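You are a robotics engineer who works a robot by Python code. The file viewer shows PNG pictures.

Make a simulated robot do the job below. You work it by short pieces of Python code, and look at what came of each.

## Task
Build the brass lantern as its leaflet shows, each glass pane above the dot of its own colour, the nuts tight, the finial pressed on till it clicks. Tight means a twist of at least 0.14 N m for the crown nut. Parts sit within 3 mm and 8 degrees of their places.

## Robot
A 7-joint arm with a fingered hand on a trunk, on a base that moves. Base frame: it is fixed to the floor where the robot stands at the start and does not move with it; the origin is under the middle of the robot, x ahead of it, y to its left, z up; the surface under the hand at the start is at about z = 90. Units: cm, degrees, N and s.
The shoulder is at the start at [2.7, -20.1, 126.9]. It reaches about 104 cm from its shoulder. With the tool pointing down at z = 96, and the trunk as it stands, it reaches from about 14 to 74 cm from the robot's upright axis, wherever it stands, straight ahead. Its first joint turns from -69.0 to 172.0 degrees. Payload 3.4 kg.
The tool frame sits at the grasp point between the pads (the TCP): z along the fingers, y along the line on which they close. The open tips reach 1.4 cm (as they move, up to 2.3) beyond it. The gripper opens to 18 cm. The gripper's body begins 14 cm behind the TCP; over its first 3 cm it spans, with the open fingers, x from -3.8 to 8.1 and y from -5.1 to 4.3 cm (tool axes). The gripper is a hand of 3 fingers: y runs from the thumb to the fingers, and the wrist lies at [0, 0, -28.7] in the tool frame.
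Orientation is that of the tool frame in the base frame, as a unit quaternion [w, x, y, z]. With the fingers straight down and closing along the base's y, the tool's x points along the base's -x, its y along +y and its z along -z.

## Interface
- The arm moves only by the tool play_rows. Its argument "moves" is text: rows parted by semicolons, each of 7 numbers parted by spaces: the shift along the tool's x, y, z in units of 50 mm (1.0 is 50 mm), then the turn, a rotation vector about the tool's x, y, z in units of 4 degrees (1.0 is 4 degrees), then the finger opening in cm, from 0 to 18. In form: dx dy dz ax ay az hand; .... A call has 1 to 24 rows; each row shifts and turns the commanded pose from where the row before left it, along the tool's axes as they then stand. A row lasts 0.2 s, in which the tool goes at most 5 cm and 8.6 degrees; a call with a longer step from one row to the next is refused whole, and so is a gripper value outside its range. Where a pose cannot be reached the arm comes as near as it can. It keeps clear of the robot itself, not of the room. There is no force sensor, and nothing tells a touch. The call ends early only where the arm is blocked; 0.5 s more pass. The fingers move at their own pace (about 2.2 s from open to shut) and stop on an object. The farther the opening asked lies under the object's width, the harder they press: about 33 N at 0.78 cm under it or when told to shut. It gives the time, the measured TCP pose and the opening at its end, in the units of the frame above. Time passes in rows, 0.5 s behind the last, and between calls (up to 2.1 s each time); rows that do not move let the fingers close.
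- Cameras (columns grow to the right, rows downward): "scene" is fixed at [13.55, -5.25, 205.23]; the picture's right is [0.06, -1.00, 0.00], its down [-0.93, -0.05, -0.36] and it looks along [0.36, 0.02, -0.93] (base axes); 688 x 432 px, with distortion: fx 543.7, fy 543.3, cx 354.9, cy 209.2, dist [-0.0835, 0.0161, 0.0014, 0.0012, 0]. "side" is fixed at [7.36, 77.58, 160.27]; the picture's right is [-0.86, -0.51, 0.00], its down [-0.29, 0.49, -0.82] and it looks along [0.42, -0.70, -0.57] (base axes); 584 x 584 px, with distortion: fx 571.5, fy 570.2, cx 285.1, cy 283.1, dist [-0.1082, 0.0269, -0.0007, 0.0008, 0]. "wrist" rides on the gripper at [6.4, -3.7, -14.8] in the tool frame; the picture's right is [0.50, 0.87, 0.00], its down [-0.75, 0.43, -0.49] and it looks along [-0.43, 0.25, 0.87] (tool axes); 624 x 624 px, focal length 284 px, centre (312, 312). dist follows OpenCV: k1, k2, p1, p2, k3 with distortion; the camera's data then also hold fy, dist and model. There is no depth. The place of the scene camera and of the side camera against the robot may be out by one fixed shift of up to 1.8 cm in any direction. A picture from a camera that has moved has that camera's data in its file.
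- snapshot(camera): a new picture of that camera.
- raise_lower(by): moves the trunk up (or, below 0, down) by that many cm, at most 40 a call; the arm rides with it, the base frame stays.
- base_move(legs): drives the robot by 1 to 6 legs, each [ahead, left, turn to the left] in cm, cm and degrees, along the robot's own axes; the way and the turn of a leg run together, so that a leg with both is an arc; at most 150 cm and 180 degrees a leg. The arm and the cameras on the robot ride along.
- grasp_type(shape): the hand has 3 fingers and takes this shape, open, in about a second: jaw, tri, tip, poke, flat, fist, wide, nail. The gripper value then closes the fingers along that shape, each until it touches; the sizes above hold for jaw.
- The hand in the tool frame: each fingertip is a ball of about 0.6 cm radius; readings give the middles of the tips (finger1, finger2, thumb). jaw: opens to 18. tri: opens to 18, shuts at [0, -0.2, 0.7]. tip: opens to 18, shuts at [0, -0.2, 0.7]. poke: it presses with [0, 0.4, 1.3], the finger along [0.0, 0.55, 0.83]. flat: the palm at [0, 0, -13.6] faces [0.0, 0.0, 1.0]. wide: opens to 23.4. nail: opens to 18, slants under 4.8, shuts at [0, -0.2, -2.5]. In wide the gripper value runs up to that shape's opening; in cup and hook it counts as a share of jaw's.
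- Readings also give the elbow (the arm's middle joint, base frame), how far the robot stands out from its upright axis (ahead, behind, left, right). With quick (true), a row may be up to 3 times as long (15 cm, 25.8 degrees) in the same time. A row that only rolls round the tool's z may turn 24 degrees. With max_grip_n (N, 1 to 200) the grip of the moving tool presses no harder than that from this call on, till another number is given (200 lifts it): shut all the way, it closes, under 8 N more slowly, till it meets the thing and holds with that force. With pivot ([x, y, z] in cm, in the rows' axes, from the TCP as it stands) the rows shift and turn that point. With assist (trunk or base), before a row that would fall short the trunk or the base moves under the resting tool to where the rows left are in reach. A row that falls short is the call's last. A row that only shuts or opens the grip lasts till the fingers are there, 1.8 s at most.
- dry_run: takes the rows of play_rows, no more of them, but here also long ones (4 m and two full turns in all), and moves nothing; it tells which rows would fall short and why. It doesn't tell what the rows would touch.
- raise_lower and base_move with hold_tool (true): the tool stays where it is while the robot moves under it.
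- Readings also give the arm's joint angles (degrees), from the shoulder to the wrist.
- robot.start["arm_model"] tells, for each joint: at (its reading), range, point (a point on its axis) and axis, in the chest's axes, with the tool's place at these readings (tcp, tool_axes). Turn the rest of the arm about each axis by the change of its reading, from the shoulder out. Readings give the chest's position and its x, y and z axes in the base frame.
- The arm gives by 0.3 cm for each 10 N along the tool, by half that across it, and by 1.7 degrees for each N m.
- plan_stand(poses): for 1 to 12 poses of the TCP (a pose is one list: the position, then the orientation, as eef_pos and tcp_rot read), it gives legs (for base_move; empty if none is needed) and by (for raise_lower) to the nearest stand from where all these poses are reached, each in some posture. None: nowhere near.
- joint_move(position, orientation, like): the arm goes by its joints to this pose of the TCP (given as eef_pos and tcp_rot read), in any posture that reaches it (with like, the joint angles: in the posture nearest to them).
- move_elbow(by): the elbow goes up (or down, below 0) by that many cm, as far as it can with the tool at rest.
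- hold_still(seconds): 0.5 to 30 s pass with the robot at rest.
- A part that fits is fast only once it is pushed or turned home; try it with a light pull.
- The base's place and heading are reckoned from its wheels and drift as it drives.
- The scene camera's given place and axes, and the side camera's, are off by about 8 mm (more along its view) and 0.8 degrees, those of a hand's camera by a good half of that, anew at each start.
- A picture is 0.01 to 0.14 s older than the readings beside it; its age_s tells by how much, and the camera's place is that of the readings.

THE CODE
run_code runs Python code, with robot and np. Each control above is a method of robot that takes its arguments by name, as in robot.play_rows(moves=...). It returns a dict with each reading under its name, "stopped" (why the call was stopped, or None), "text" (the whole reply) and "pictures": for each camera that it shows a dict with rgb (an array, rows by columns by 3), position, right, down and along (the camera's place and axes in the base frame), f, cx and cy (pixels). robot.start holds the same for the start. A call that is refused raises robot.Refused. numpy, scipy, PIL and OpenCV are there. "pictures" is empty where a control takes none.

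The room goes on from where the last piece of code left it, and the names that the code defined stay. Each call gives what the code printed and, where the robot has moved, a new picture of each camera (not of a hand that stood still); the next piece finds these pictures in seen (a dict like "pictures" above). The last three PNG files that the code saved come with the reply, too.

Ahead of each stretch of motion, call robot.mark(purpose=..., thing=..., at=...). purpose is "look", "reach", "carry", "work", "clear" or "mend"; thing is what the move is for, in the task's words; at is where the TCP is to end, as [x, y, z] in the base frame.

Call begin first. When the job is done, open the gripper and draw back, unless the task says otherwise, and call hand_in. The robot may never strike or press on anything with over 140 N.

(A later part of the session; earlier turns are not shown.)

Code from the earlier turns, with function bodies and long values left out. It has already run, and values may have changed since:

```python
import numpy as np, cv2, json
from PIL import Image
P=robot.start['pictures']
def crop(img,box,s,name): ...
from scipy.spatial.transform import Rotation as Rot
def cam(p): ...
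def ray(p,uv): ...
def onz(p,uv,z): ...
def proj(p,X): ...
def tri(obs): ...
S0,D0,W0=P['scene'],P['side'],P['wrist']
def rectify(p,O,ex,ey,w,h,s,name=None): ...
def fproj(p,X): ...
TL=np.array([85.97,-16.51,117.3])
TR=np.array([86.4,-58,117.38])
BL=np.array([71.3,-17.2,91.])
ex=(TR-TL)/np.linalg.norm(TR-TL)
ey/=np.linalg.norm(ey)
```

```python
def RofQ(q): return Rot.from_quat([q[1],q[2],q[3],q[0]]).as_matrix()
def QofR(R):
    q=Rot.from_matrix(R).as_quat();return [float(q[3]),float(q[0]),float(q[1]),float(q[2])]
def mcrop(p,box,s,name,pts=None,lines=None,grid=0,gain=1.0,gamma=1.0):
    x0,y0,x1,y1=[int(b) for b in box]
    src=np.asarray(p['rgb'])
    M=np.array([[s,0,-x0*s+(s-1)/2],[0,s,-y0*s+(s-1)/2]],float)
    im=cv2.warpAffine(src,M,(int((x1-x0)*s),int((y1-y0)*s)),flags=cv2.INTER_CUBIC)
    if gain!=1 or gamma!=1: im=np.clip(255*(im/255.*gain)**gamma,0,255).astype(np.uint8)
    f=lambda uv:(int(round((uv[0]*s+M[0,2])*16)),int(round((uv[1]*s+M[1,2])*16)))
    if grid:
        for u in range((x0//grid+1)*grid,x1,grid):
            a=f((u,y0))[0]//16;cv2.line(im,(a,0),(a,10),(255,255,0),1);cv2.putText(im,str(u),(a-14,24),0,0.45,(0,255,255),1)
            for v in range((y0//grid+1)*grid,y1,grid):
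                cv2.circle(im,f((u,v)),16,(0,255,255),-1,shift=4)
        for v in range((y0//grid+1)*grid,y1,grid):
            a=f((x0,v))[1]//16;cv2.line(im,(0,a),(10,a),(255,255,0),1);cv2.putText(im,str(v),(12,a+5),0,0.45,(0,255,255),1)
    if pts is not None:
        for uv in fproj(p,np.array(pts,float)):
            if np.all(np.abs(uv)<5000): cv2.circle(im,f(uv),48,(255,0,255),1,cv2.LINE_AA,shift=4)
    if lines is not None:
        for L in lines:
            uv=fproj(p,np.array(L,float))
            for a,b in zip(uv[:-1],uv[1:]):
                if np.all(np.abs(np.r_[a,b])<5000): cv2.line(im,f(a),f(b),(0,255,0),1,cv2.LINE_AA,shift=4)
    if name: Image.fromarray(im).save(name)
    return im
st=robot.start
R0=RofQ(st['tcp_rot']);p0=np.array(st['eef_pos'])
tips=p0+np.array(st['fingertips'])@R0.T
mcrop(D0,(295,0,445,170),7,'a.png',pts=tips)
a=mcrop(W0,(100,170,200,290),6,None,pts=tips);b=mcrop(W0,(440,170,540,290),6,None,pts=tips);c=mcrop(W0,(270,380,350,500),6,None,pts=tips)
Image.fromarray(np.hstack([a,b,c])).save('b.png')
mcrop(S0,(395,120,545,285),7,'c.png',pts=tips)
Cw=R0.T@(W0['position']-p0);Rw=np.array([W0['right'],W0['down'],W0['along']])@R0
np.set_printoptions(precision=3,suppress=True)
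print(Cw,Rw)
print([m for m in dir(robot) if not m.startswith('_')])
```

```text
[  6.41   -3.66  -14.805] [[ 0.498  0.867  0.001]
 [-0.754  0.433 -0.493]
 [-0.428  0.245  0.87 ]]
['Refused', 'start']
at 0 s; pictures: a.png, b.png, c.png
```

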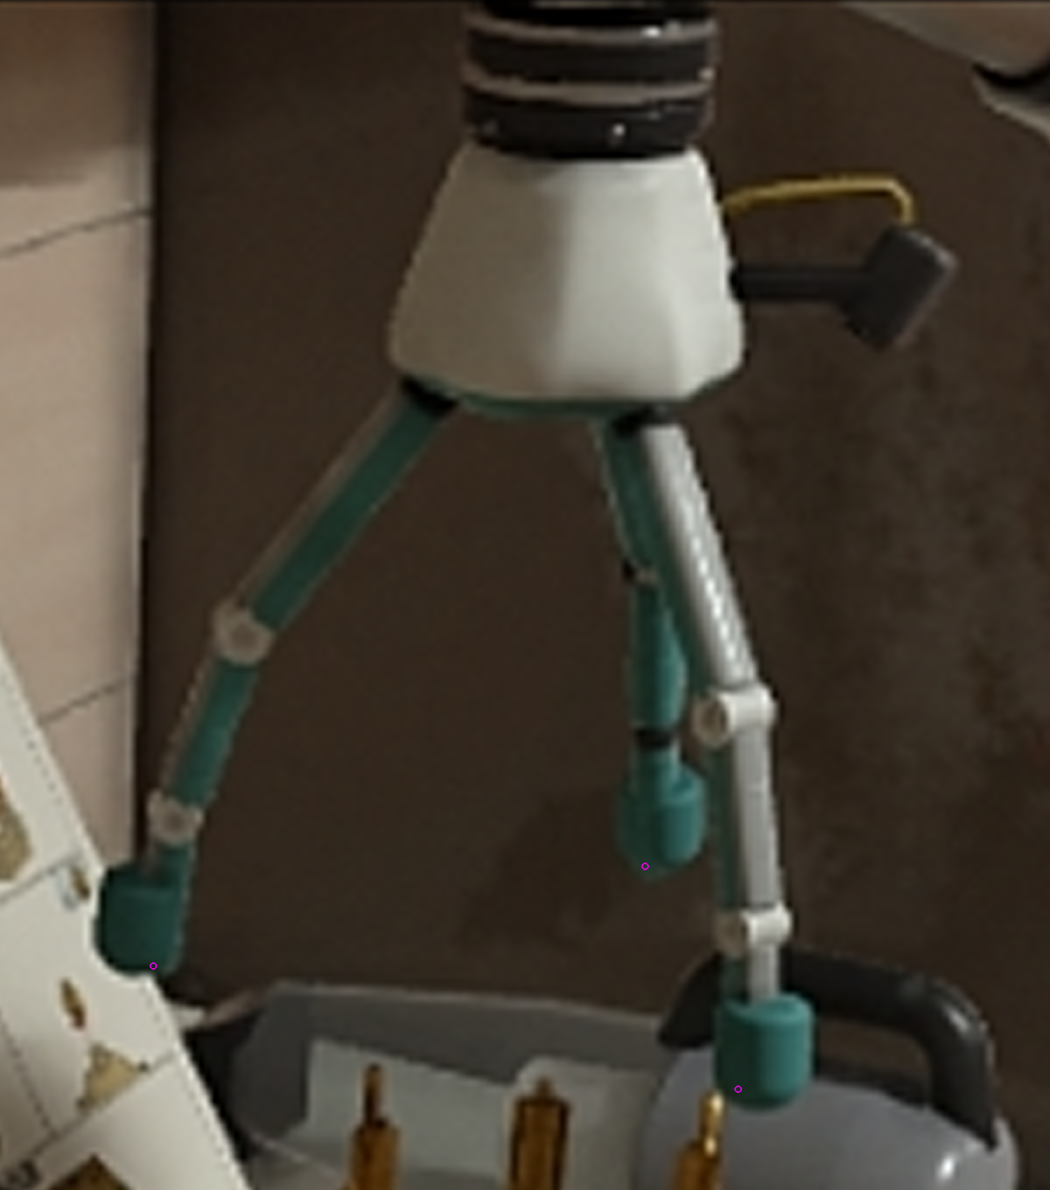

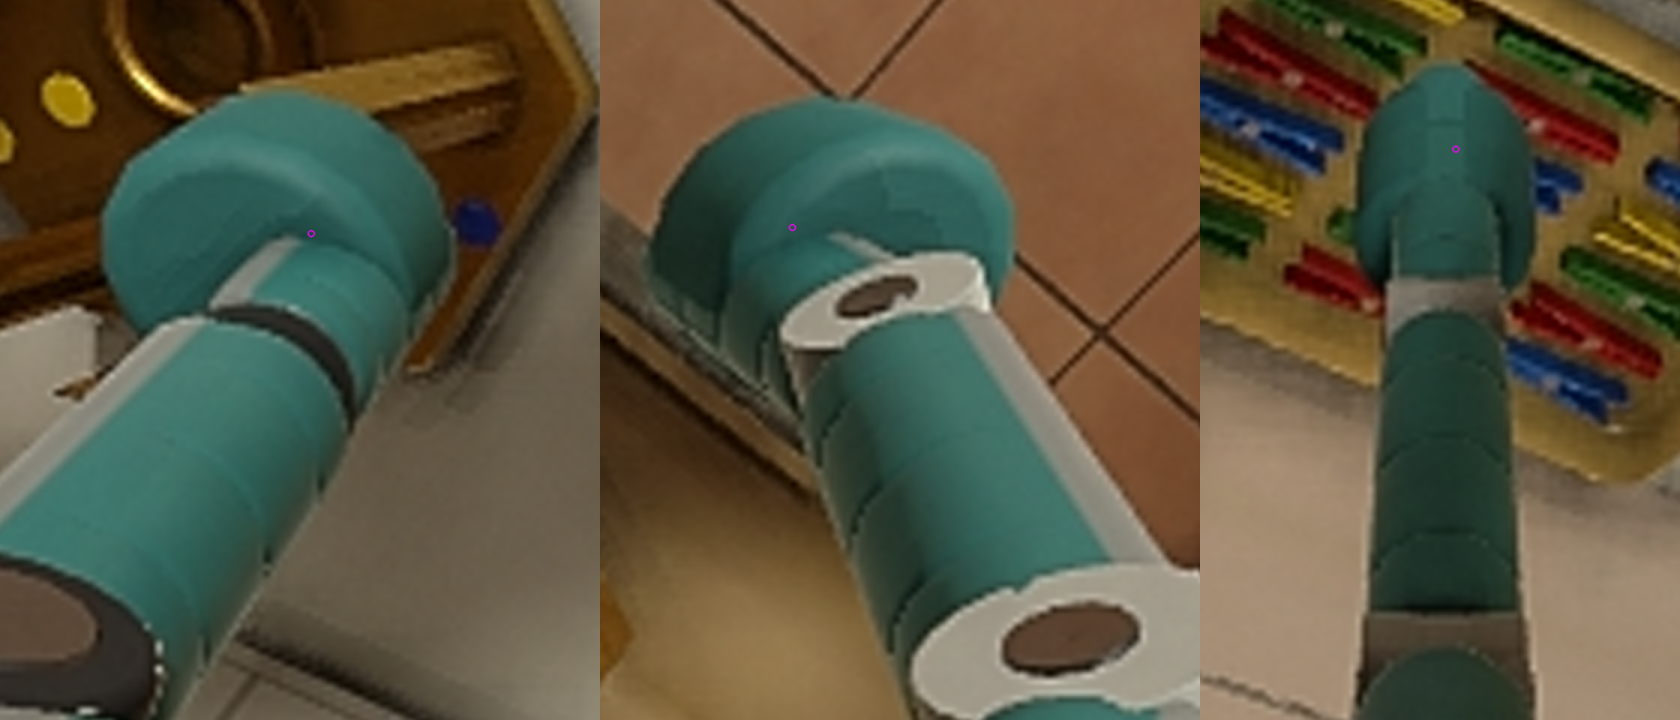

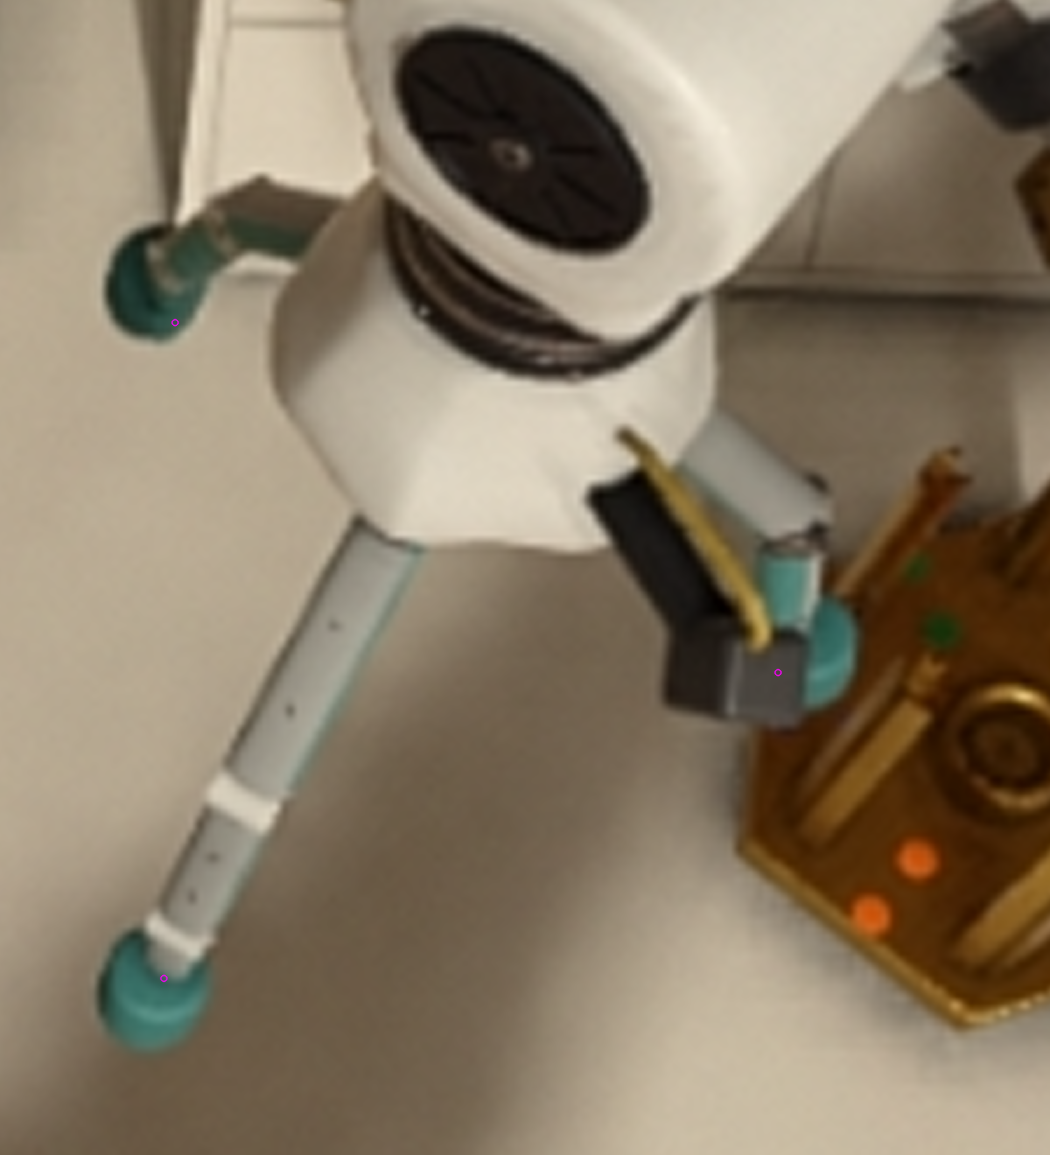

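```python
def sc(x,y): return (130+(x-2)/5,120+(y-2)/5)
def sd(x,y): return (40+(x-1.5)/4,260+(y-1.5)/4)
fr_sc=[((241,159),(361,165)),((217,258),(337,265)),((191,362),(314,369)),((165,472),(291,479)),((138,585),(265,592)),((110,701),(242,709))]
fr_sd=[((163,485),(266,409)),((248,540),(354,460)),((340,596),(447,510)),((438,656),(545,567)),((543,719),(648,625)),((654,787),(758,686))]
for a,b in zip(fr_sc,fr_sd):
    A=tri([(S0,sc(*a[0])),(D0,sd(*b[0]))]);B=tri([(S0,sc(*a[1])),(D0,sd(*b[1]))])
    print('fret',A,B,np.linalg.norm(A[0]-B[0]))
pa_sc=[((398,127),(521,133)),((373,233),(498,240)),((350,343),(478,351)),((325,458),(455,465)),((300,574),(433,582)),((275,695),(410,703))]
pa_sd=[((298,297),(400,229)),((387,346),(487,273)),((481,395),(580,319)),((581,447),(677,367)),((685,502),(780,417)),((795,557),(888,468))]
for a,b in zip(pa_sc,pa_sd):
    A=tri([(S0,sc(*a[0])),(D0,sd(*b[0]))]);B=tri([(S0,sc(*a[1])),(D0,sd(*b[1]))])
    print('pane',A,B,np.linalg.norm(A[0]-B[0]))
a=mcrop(S0,(490,160,600,275),9,'a.png',grid=10,gamma=0.75)
b=mcrop(D0,(325,140,410,240),10,'b.png',grid=10,gamma=0.75)
c=mcrop(W0,(0,90,210,250),7,'c.png',grid=10,gamma=0.75)
```

```text
fret (array([68.052, 38.59 , 95.693]), [0.36, 0.36]) (array([68.035, 32.991, 95.472]), [0.25, 0.25]) 5.603185481841978
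fret (array([63.12 , 38.841, 95.477]), [0.33, 0.33]) (array([62.951, 33.24 , 95.36 ]), [0.17, 0.17]) 5.6046341916708515
fret (array([58.022, 39.084, 95.431]), [0.33, 0.33]) (array([57.841, 33.41 , 95.352]), [0.14, 0.14]) 5.677270164050192
fret (array([52.86 , 39.323, 95.33 ]), [0.37, 0.37]) (array([52.709, 33.626, 95.129]), [0.14, 0.14]) 5.703079010275548
fret (array([47.675, 39.56 , 95.263]), [0.39, 0.39]) (array([47.525, 33.897, 95.079]), [0.16, 0.16]) 5.667802740176718
fret (array([42.504, 39.834, 95.142]), [0.39, 0.39]) (array([42.37 , 34.062, 94.895]), [0.18, 0.18]) 5.778703762309493
pane (array([67.915, 30.202, 99.622]), [0.23, 0.23]) (array([67.655, 24.566, 99.628]), [0.01, 0.01]) 5.641454635514031
pane (array([62.744, 30.486, 99.511]), [0.21, 0.21]) (array([62.493, 24.854, 99.556]), [0.02, 0.02]) 5.637449121397448
pane (array([57.597, 30.675, 99.417]), [0.24, 0.24]) (array([57.369, 25.019, 99.384]), [0.06, 0.06]) 5.6605299756036045
pane (array([52.371, 30.904, 99.366]), [0.29, 0.29]) (array([52.218, 25.267, 99.301]), [0.1, 0.1]) 5.639086783696958
pane (array([47.259, 31.137, 99.259]), [0.3, 0.3]) (array([47.092, 25.457, 99.189]), [0.12, 0.12]) 5.682481750051744
pane (array([42.112, 31.325, 99.244]), [0.38, 0.38]) (array([41.952, 25.654, 99.149]), [0.17, 0.17]) 5.673771875620122
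at 0 s; pictures: a.png, b.png, c.png
```

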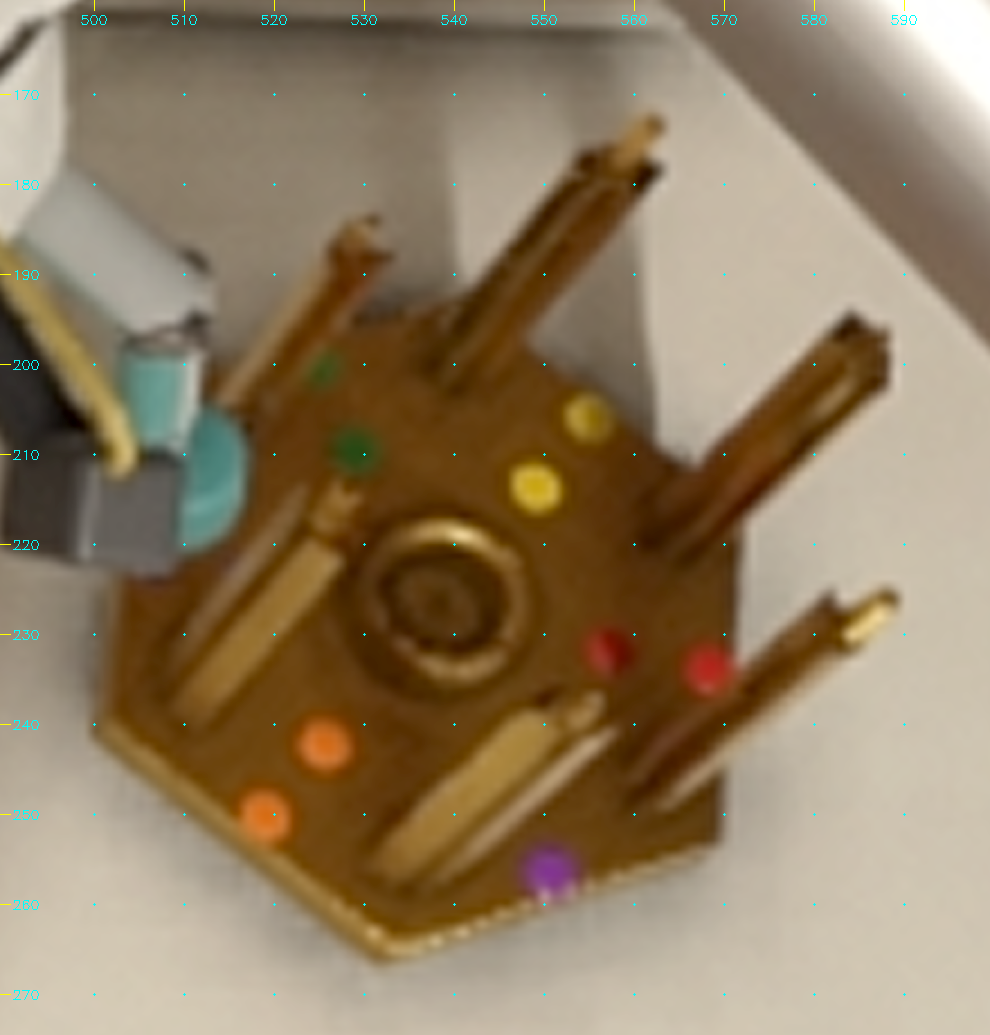

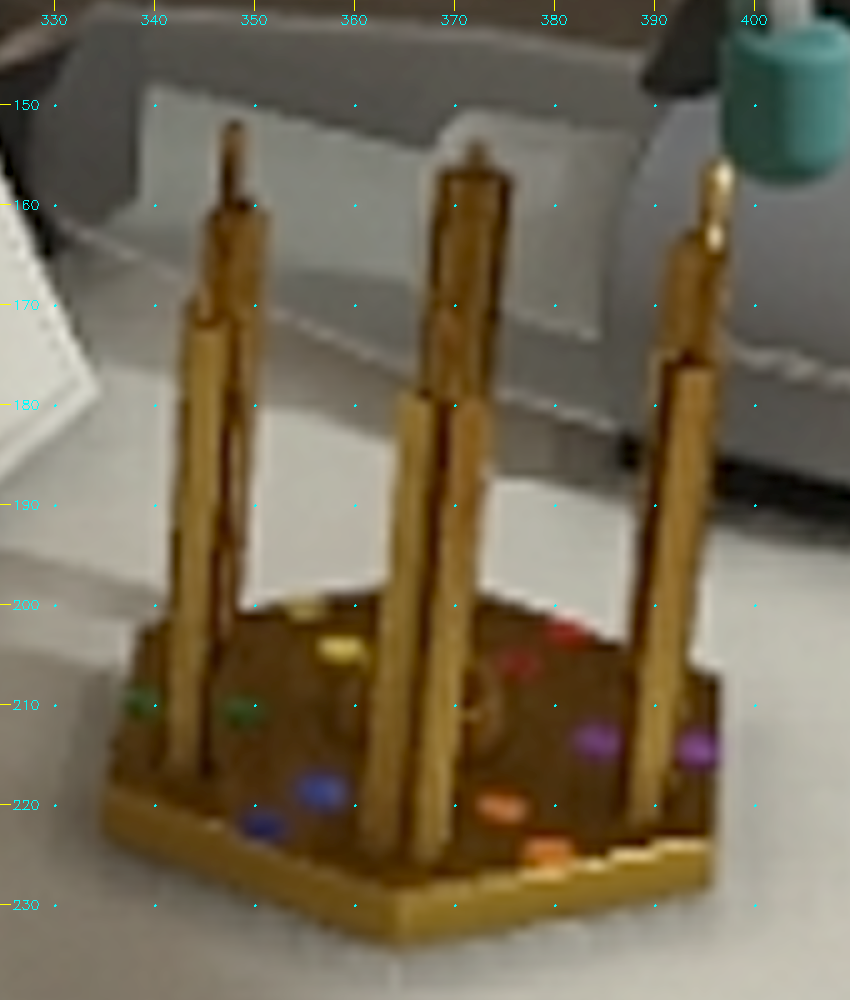

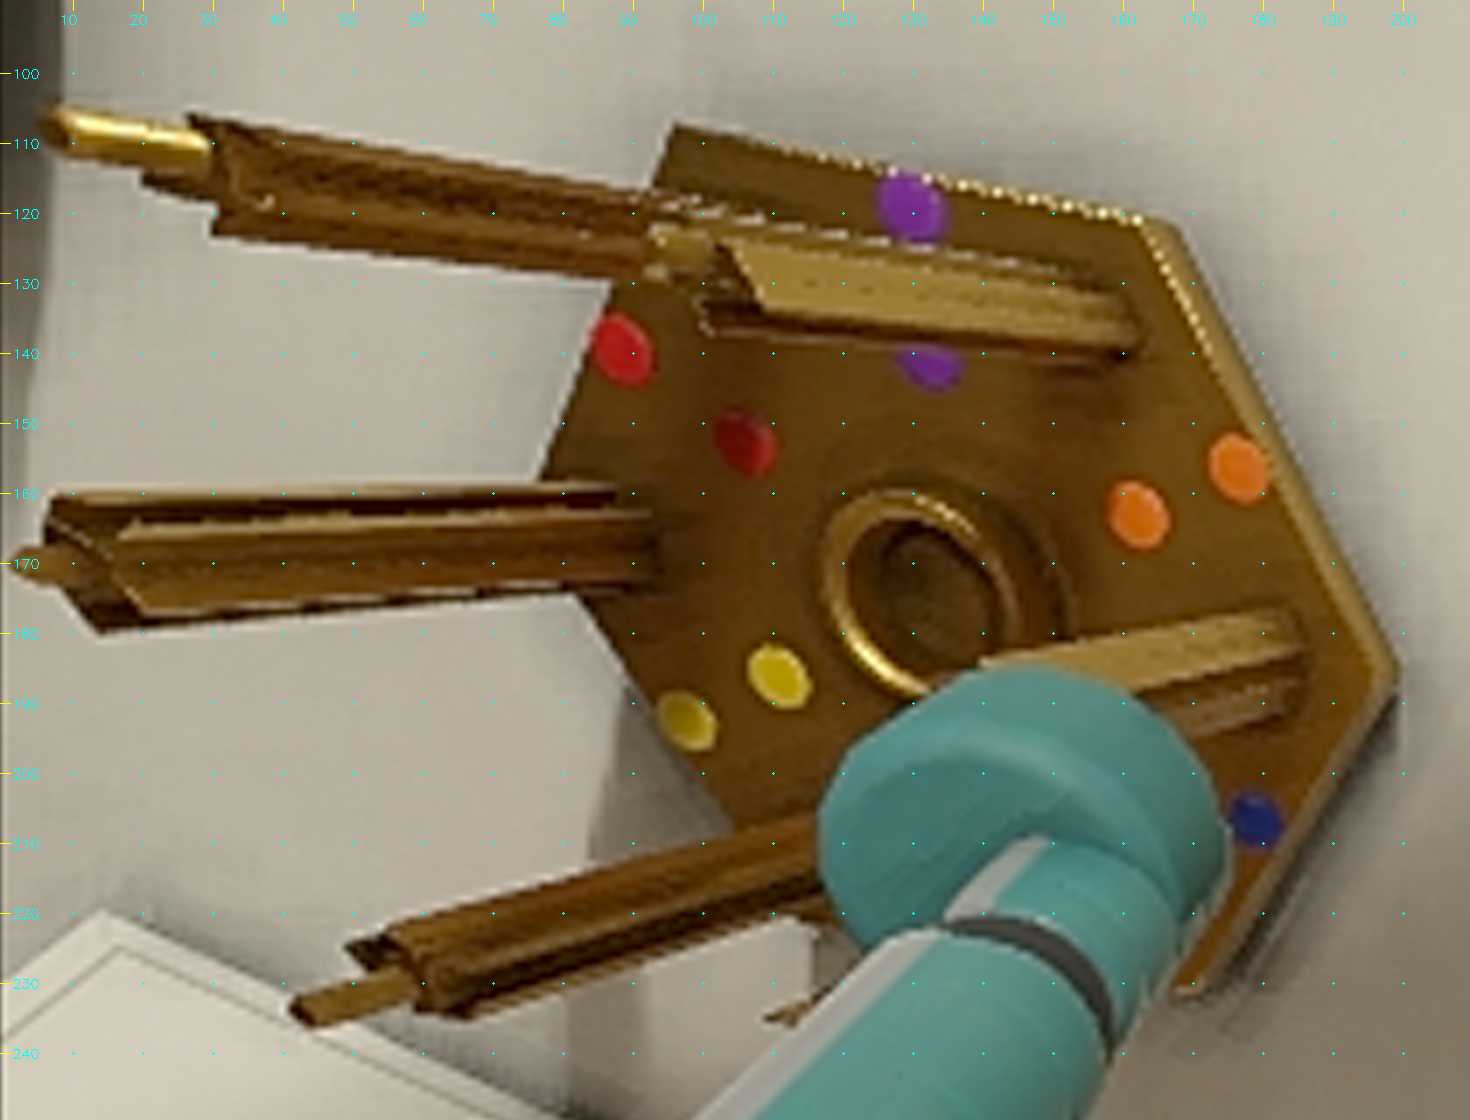

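```python
dots0={'orange_o':((519,250.4),(379.3,224.8),(176.5,156.4)),'orange_i':((525.5,242.4),(374.7,220.2),(162.2,163.1)),
'red_o':((568.1,233.9),(381,202.8),(88.8,139.5)),'red_i':((557.3,231.9),(376.2,205.8),(106,152.8)),
'yel_o':((554.9,206),(355,200.4),(97.7,192.6)),'yel_i':((549,213.7),(358.7,204.5),(110.9,186.3)),'pur_o':((550.6,256.3),(394.5,214.5),(129.9,119.3))}
for k,(a,b,c) in dots0.items(): print(k,tri([(S0,a),(D0,b)]),tri([(S0,a),(W0,c)]))
print('stud1',tri([(S0,(562,173.5)),(D0,(348,152))]),tri([(S0,(562,173.5)),(W0,(43,234.3))]))
print('stud2',tri([(S0,(588,226)),(D0,(396.7,155.8))]),tri([(S0,(588,226)),(W0,(8,107.5))]))
print('pin',tri([(S0,(585.5,197)),(D0,(372.3,154))]),tri([(S0,(585.5,197)),(W0,(3,170))]))
AM=robot.start['arm_model']
JP=np.array(AM['point']);JA=np.array(AM['axis']);JA/=np.linalg.norm(JA,axis=1)[:,None];J0=np.array(AM['at']);JR=np.array(AM['range'])
TCP0=np.array(AM['tcp']);TA0=np.array(AM['tool_axes']).T
def rv(a,t):
    K=np.array([[0,-a[2],a[1]],[a[2],0,-a[0]],[-a[1],a[0],0]]);return np.eye(3)+np.sin(t)*K+(1-np.cos(t))*K@K
def fk(q,full=False):
    R=np.eye(3);t=np.zeros(3);pts=[];axs=[]
    for i in range(7):
        pts.append(R@JP[i]+t);axs.append(R@JA[i])
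        Ri=rv(JA[i],np.radians(q[i]-J0[i]));t=R@(JP[i]-Ri@JP[i])+t;R=R@Ri
    if full: return R@TCP0+t,R@TA0,np.array(pts),np.array(axs)
    return R@TCP0+t,R@TA0
def Rdown(yaw):
    # yaw: direction of tool y in the base plane, deg
    a=np.radians(yaw);y=np.array([np.cos(a),np.sin(a),0]);z=np.array([0,0,-1.]);return np.c_[np.cross(y,z),y,z]
def ik(p,R,q0,it=120,center=0.05):
    q=np.array(q0,float)
    mid=JR.mean(1);half=(JR[:,1]-JR[:,0])/2
    for k in range(it):
        pp,RR,pts,axs=fk(q,True)
        e=np.r_[p-pp,30*Rot.from_matrix(R@RR.T).as_rotvec()]
        Jm=np.vstack([np.cross(axs,pp-pts).T,30*axs.T])
        Ji=Jm.T@np.linalg.inv(Jm@Jm.T+1.0*np.eye(6))
        g=-((q-mid)/half)**5*center*(k<it-15)
        dq=Ji@e+(np.eye(7)-Ji@Jm)@g
        dq*=min(1,0.2/np.abs(dq).max()) if np.abs(dq).max()>0 else 1
        q=np.clip(q+np.degrees(dq),JR[:,0],JR[:,1])
    return q,np.linalg.norm(e)
CH0=np.array(st['chest position']);CA0=np.array(st['chest axes']).T
print(CH0+CA0@fk(J0)[0])
def Rz(a): return rv([0,0,1.],np.radians(a))
def standik(bx,by,h,dz,p,R,q0=J0):
    Cp=np.array([bx,by,0])+Rz(h)@np.array([1.3,-0.67,126.84+dz]);Cr=Rz(h)@CA0
    return ik(Cr.T@(np.array(p)-Cp),Cr.T@R,q0)
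tg={'candle':[46,49,98],'candleup':[46,49,118],'fret1':[68,36,94],'fret1up':[68,36,108],'fret6':[42,37,94],'dome':[46,2,97],'domeup':[46,2,120],'lanlow':[60,-47,95],'lanhigh':[60,-47,118],'lanhigh2':[52,-40,124],'mid':[50,0,120]}
np.set_printoptions(precision=0,suppress=True)
for stand in [(3,22,0,0),(3,22,0,8),(3,22,15,8),(3,18,15,5)]:
    print(stand)
    for k,p in tg.items():
        q,e=standik(*stand,p,Rdown(180));print('  ',k,q,round(e,2))
np.set_printoptions(precision=3,suppress=True)
```

```text
orange_o (array([ 49.63 , -38.97 ,  92.218]), [0.13, 0.13]) (array([ 50.509, -39.527,  89.326]), [0.31, 0.31])
orange_i (array([ 51.517, -40.493,  92.254]), [0.15, 0.15]) (array([ 52.749, -41.452,  88.337]), [0.31, 0.31])
red_o (array([ 53.964, -50.202,  92.209]), [0.24, 0.24]) (array([ 55.246, -51.611,  88.209]), [0.39, 0.39])
red_i (array([ 54.273, -47.752,  92.325]), [0.22, 0.22]) (array([ 55.874, -49.367,  87.641]), [0.31, 0.31])
yel_o (array([ 60.332, -47.663,  92.383]), [0.3, 0.3]) (array([ 62.601, -49.64 ,  87.064]), [0.25, 0.25])
yel_i (array([ 58.52 , -46.211,  92.259]), [0.22, 0.22]) (array([ 60.702, -48.181,  86.696]), [0.25, 0.25])
pur_o (array([ 48.528, -45.883,  92.242]), [0.26, 0.26]) (array([ 49.538, -46.798,  88.772]), [0.41, 0.41])
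stud1 (array([ 61.612, -44.271, 106.746]), [0.21, 0.21]) (array([ 63.718, -45.981, 102.584]), [0.18, 0.18])
stud2 (array([ 50.612, -48.577, 106.618]), [0.26, 0.26]) (array([ 51.8  , -49.995, 103.088]), [0.4, 0.4])
pin (array([ 57.226, -49.18 , 105.469]), [0.29, 0.29]) (array([ 58.394, -50.404, 102.686]), [0.34, 0.34])
[ 45.951 -18.092 122.517]
(3, 22, 0, 0)
   candle [ 97. -13. -98.  67. -81.  84.  79.] 0.0
   candleup [119. -14. -97.  59. -60.  93.  72.] 0.0
   fret1 [ 89.  -8. -94.  34. -88.  86.  41.] 0.0
   fret1up [101.  -9. -95.  31. -79.  95.  40.] 0.0
   fret6 [  95.    5. -100.   94.  -87.   80.   88.] 0.0
   dome [ 93.  58. -94. 114. -90.  87.  56.] 0.0
   domeup [124.  54. -99. 105. -67. 102.  52.] 0.0
   lanlow [ 88.  58. -89.  22. -88.  87. -36.] 0.0
   lanhigh [ 112.   45.  -23.    2. -164.  106.  -48.] 2.88
   lanhigh2 [ 131.   66. -107.   49.  -92.  115.  -20.] 0.04
   mid [ 123.   53. -101.   97.  -69.  102.   45.] 0.0
(3, 22, 0, 8)
   candle [ 87. -13. -98.  65. -90.  82.  79.] 0.0
   candleup [111. -13. -97.  64. -68.  88.  76.] 0.0
   fret1 [ 82. -10. -93.  29. -93.  81.  39.] 0.0
   fret1up [ 94.  -7. -95.  34. -84.  90.  41.] 0.0
   fret6 [  85.    4. -101.   91.  -96.   78.   88.] 0.0
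   dome [ 83.  57. -94. 112. -98.  82.  56.] 0.0
   domeup [114.  56. -97. 110. -74.  97.  54.] 0.0
   lanlow [ 78.  53. -88.  14. -84.  81. -40.] 0.0
   lanhigh [105.  53. -92.  13. -97. 100. -41.] 0.0
   lanhigh2 [118.  73. -97.  58. -93. 110. -16.] 0.0
   mid [113.  56. -98. 103. -76.  97.  47.] 0.0
(3, 22, 15, 8)
   candle [ 89.   4. -99.  76. -90.  80.  88.] 0.0
   candleup [110.   4. -99.  75. -70.  88.  85.] 0.0
   fret1 [ 83.  15. -95.  51. -92.  80.  52.] 0.0
   fret1up [ 96.  16. -97.  55. -83.  88.  53.] 0.0
   fret6 [  85.   20. -101.  100.  -98.   79.   97.] 0.0
   dome [  76.   78.  -88.  121. -100.   81.   59.] 0.0
   domeup [111.  76. -89. 119. -76. 105.  59.] 0.0
   lanlow [ 70.  81. -90.  34. -75.  76. -34.] 0.0
   lanhigh [ 113.   80.  -89.   33. -107.  105.  -34.] 0.0
   lanhigh2 [  73.   96.  -44.   66. -100.  115.  -17.] 0.86
   mid [110.  76. -90. 112. -79. 105.  52.] 0.0
(3, 18, 15, 5)
   candle [ 91.  -2. -99.  69. -87.  82.  86.] 0.0
   candleup [112.  -3. -98.  65. -67.  91.  82.] 0.0
   fret1 [ 86.   9. -95.  45. -90.  82.  52.] 0.0
   fret1up [ 98.  10. -97.  47. -81.  90.  52.] 0.0
   fret6 [  89.   14. -100.   96.  -94.   79.   97.] 0.0
   dome [ 82.  72. -90. 122. -97.  84.  65.] 0.0
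   domeup [117.  69. -94. 117. -72. 104.  65.] 0.0
   lanlow [ 75.  86. -88.  48. -81.  79. -24.] 0.0
   lanhigh [ 115.   82.  -87.   44. -107.  110.  -27.] 0.0
   lanhigh2 [  77.   93.  -41.   71. -102.  115.  -11.] 5.88
   mid [117.  69. -95. 110. -75. 105.  57.] 0.0
at 0 s; pictures: none, as the robot has not moved
```

```python
print('floor stand ends',onz(W0,(555,100),2),onz(W0,(605,157),2),onz(W0,(622,103),2))
print('cabinet foot',onz(S0,(300,341),10),onz(S0,(100,318),10),onz(S0,(500,360),10))
print('left wall',onz(S0,(60,380),0),onz(S0,(50,430),0))
print('wheels',onz(W0,(343,103),4),onz(W0,(412,165),4))
np.set_printoptions(precision=0,suppress=True)
tg={'candle':[46,49,98],'candleup':[46,49,116],'fret1':[68,36,94],'fret1up':[68,36,106],'fret6':[42,37,94],'dome':[46,2,97],'lanlow':[60,-47,95],'lanhigh':[60,-47,116],'lanhigh2':[55,-43,120],'lanhigh3':[50,-39,116]}
for stand in [(3,19.5,12,0),(3,19.5,12,4)]:
    print(stand)
    for k,p in tg.items():
        q,e=standik(*stand,p,Rdown(180));print('  ',k,q,round(e,2))
np.set_printoptions(precision=3,suppress=True)
print(robot.plan_stand(poses=[list(map(float,p))+QofR(Rdown(180)) for p in tg.values()]))
```

```text
floor stand ends [-21.619  50.382   2.   ] [-19.391  85.143   2.   ] [-33.913  73.656   2.   ]
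cabinet foot [37.999 15.652 10.   ] [41.145 89.603 10.   ] [ 35.374 -54.977  10.   ]
left wall [ 18.586 104.963   0.   ] [  0.934 104.722   0.   ]
wheels [ 20.074 -19.823   4.   ] [23.365 16.493  4.   ]
(3, 19.5, 12, 0)
   candle [ 97.  -3. -98.  70. -82.  84.  85.] 0.0
   candleup [116.  -4. -98.  64. -64.  92.  79.] 0.0
   fret1 [ 90.   8. -96.  46. -87.  85.  51.] 0.0
   fret1up [101.   7. -97.  45. -79.  92.  50.] 0.0
   fret6 [  95.   14. -100.   97.  -88.   80.   95.] 0.0
   dome [ 90.  71. -90. 122. -91.  89.  62.] 0.0
   lanlow [ 84.  81. -87.  43. -88.  86. -26.] 0.0
   lanhigh [ 122.   74.  -96.   34. -106.  110.  -31.] 0.0
   lanhigh2 [ 138.   82. -105.   54. -105.  115.  -21.] 2.61
   lanhigh3 [ 80.  94. -51.  75. -97. 115.  -9.] 1.49
(3, 19.5, 12, 4)
   candle [ 93.  -3. -99.  70. -86.  82.  85.] 0.0
   candleup [112.  -4. -98.  67. -68.  90.  81.] 0.0
   fret1 [ 86.   7. -95.  45. -89.  83.  50.] 0.0
   fret1up [ 97.   8. -97.  46. -82.  90.  50.] 0.0
   fret6 [  90.   13. -101.   96.  -92.   79.   95.] 0.0
   dome [ 84.  71. -90. 121. -95.  85.  62.] 0.0
   lanlow [ 78.  80. -88.  42. -83.  81. -27.] 0.0
   lanhigh [ 114.   77.  -92.   38. -103.  106.  -29.] 0.0
   lanhigh2 [ 118.   85.  -86.   58. -105.  115.  -19.] 0.88
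   lanhigh3 [ 84.  97. -62.  77. -94. 110.  -8.] 0.0
{'stopped': None, 'text': 'legs: [[7.5, 7.5, 0.0], [0.0, 0.0, 60.0]]\nby: 10.0', 'legs': [[7.5, 7.5, 0.0], [0.0, 0.0, 60.0]], 'by': 10.0, 'pictures': {}}
at 0 s; pictures: scene, wrist, side
```

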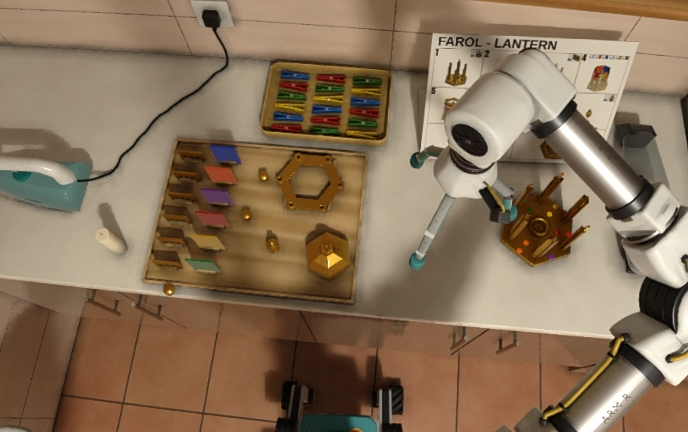

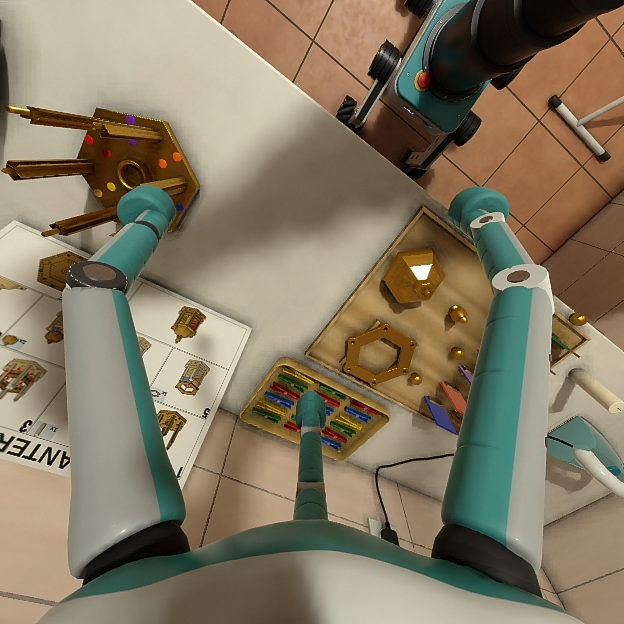

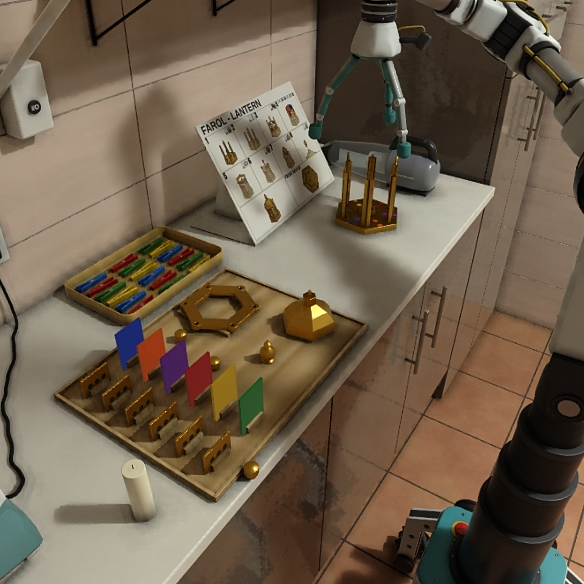

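```python
LOG=[]
def keep(r,tag):
    global cur
    cur=r
    LOG.append((tag,r))
    return r
def brief(r):
    print({k:r.get(k) for k in ['stopped','time','eef_pos','tcp_rot','finger_gap','joint angles','fingertips','robot x, y, heading','chest position']})
robot.mark(purpose='reach',thing='candle',at=[46,49,99])
r=keep(robot.base_move(legs=[[4.8,19.0,12]]),'base');brief(r)
r=keep(robot.raise_lower(by=8,hold_tool=True),'raise');brief(r);print(r['text'])
```

```text
{'stopped': None, 'time': 2.2, 'eef_pos': [51.88, 10.21, 122.26], 'tcp_rot': [-0.001, -0.101, 0.995, 0.001], 'finger_gap': 17.97, 'joint angles': [113.8, 47.6, -84.0, 95.9, -71.8, 110.5, 142.4], 'fingertips': [[8.31, 4.78, 0.71], [-8.29, 4.78, 0.71], [-0.01, -9.61, 0.7]], 'robot x, y, heading': [2.67, 18.7, 11.6], 'chest position': [3.81, 18.68, 126.88]}
{'stopped': None, 'time': 4.0, 'eef_pos': [51.94, 9.88, 122.17], 'tcp_rot': [-0.001, -0.101, 0.995, 0.001], 'finger_gap': 17.97, 'joint angles': [106.6, 50.4, -87.3, 101.4, -76.6, 102.9, 142.8], 'fingertips': [[8.31, 4.78, 0.71], [-8.29, 4.78, 0.71], [-0.01, -9.61, 0.7]], 'robot x, y, heading': [2.95, 18.67, 11.6], 'chest position': [3.32, 18.37, 134.9]}
time: 4.0
eef_pos: [51.94, 9.88, 122.17]
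tcp_rot: [-0.001, -0.101, 0.995, 0.001]
finger_gap: 17.97
shape: jaw
fingertips: [[8.31, 4.78, 0.71], [-8.29, 4.78, 0.71], [-0.01, -9.61, 0.7]]
joint angles: [106.6, 50.4, -87.3, 101.4, -76.6, 102.9, 142.8]
elbow: [39.81, -22.04, 142.67]
trunk travel left (down, up): [-45.5, 8.7]
robot x, y, heading: [2.95, 18.67, 11.6]
stands out: [57.0, 27.3, 24.7, 55.7]
chest position: [3.32, 18.37, 134.9]
chest axes: [[0.9795, 0.2013, -0.0068], [-0.2013, 0.9795, 0.0045], [0.0076, -0.003, 1.0]]
at 4 s; pictures: scene, wrist, side
```

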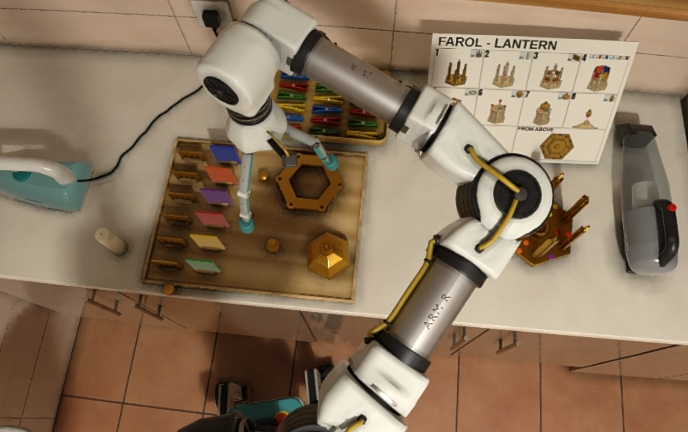

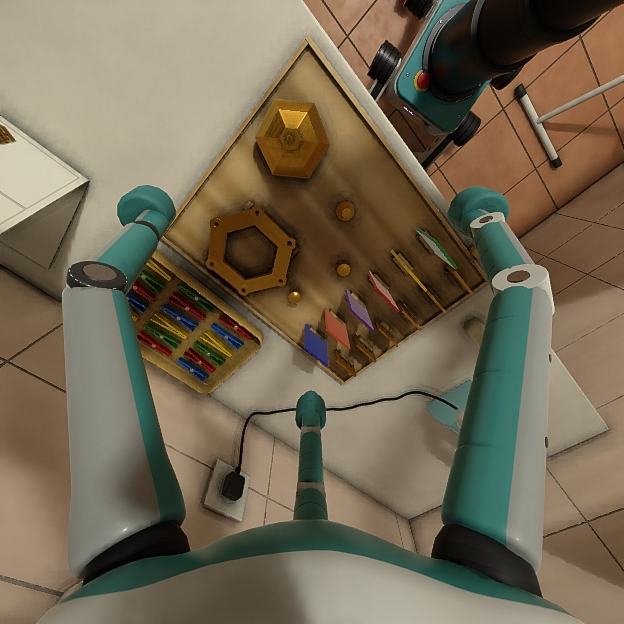

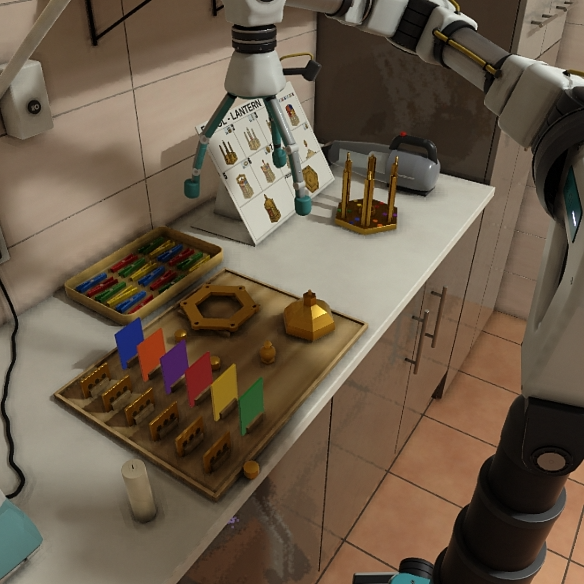

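```python
VIEWS=[]
def addview(tag,r,pics):
    VIEWS.append(dict(tag=tag,p=np.array(r['eef_pos']),q=np.array(r['tcp_rot']),gap=r['finger_gap'],tips=np.array(r['fingertips']),j=np.array(r['joint angles']),**{k:v for k,v in pics.items()}))
    return VIEWS[-1]
V1=addview('stand',cur,seen)
S1,W1,D1=seen['scene'],seen['wrist'],seen['side']
# average several snapshots to cut the grain
def avgsnap(c,n=6):
    ps=[robot.snapshot(camera=c)['pictures'][c] for _ in range(n)]
    p=dict(ps[0]);p['rgb']=np.mean([q['rgb'].astype(float) for q in ps],0).round().astype(np.uint8)
    print(c,'diff',np.abs(ps[0]['rgb'].astype(float)-ps[-1]['rgb']).mean())
    return p
r=robot.snapshot(camera='scene');print(r['text'],r.keys())
S1=avgsnap('scene',4)
rectify(S1,TL-ex*1-ey*1,ex,ey,44,33,34,'a.png')
mcrop(W1,(190,80,480,390),4.5,'b.png',grid=20,gamma=0.8)
print({k:v for k,v in W1.items() if k!='rgb'})
```

```text
taken dict_keys(['stopped', 'text', 'taken', 'pictures'])
scene diff 0.8550369652598335
{'position': array([ 46.27,   4.92, 136.98]), 'right': array([-0.664,  0.748,  0.003]), 'down': array([0.653, 0.578, 0.49 ]), 'along': array([ 0.364,  0.327, -0.872]), 'f': 284.4, 'cx': 312.0, 'cy': 312.0, 'age_s': 0.033}
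at 4 s; pictures: a.png, b.png
```

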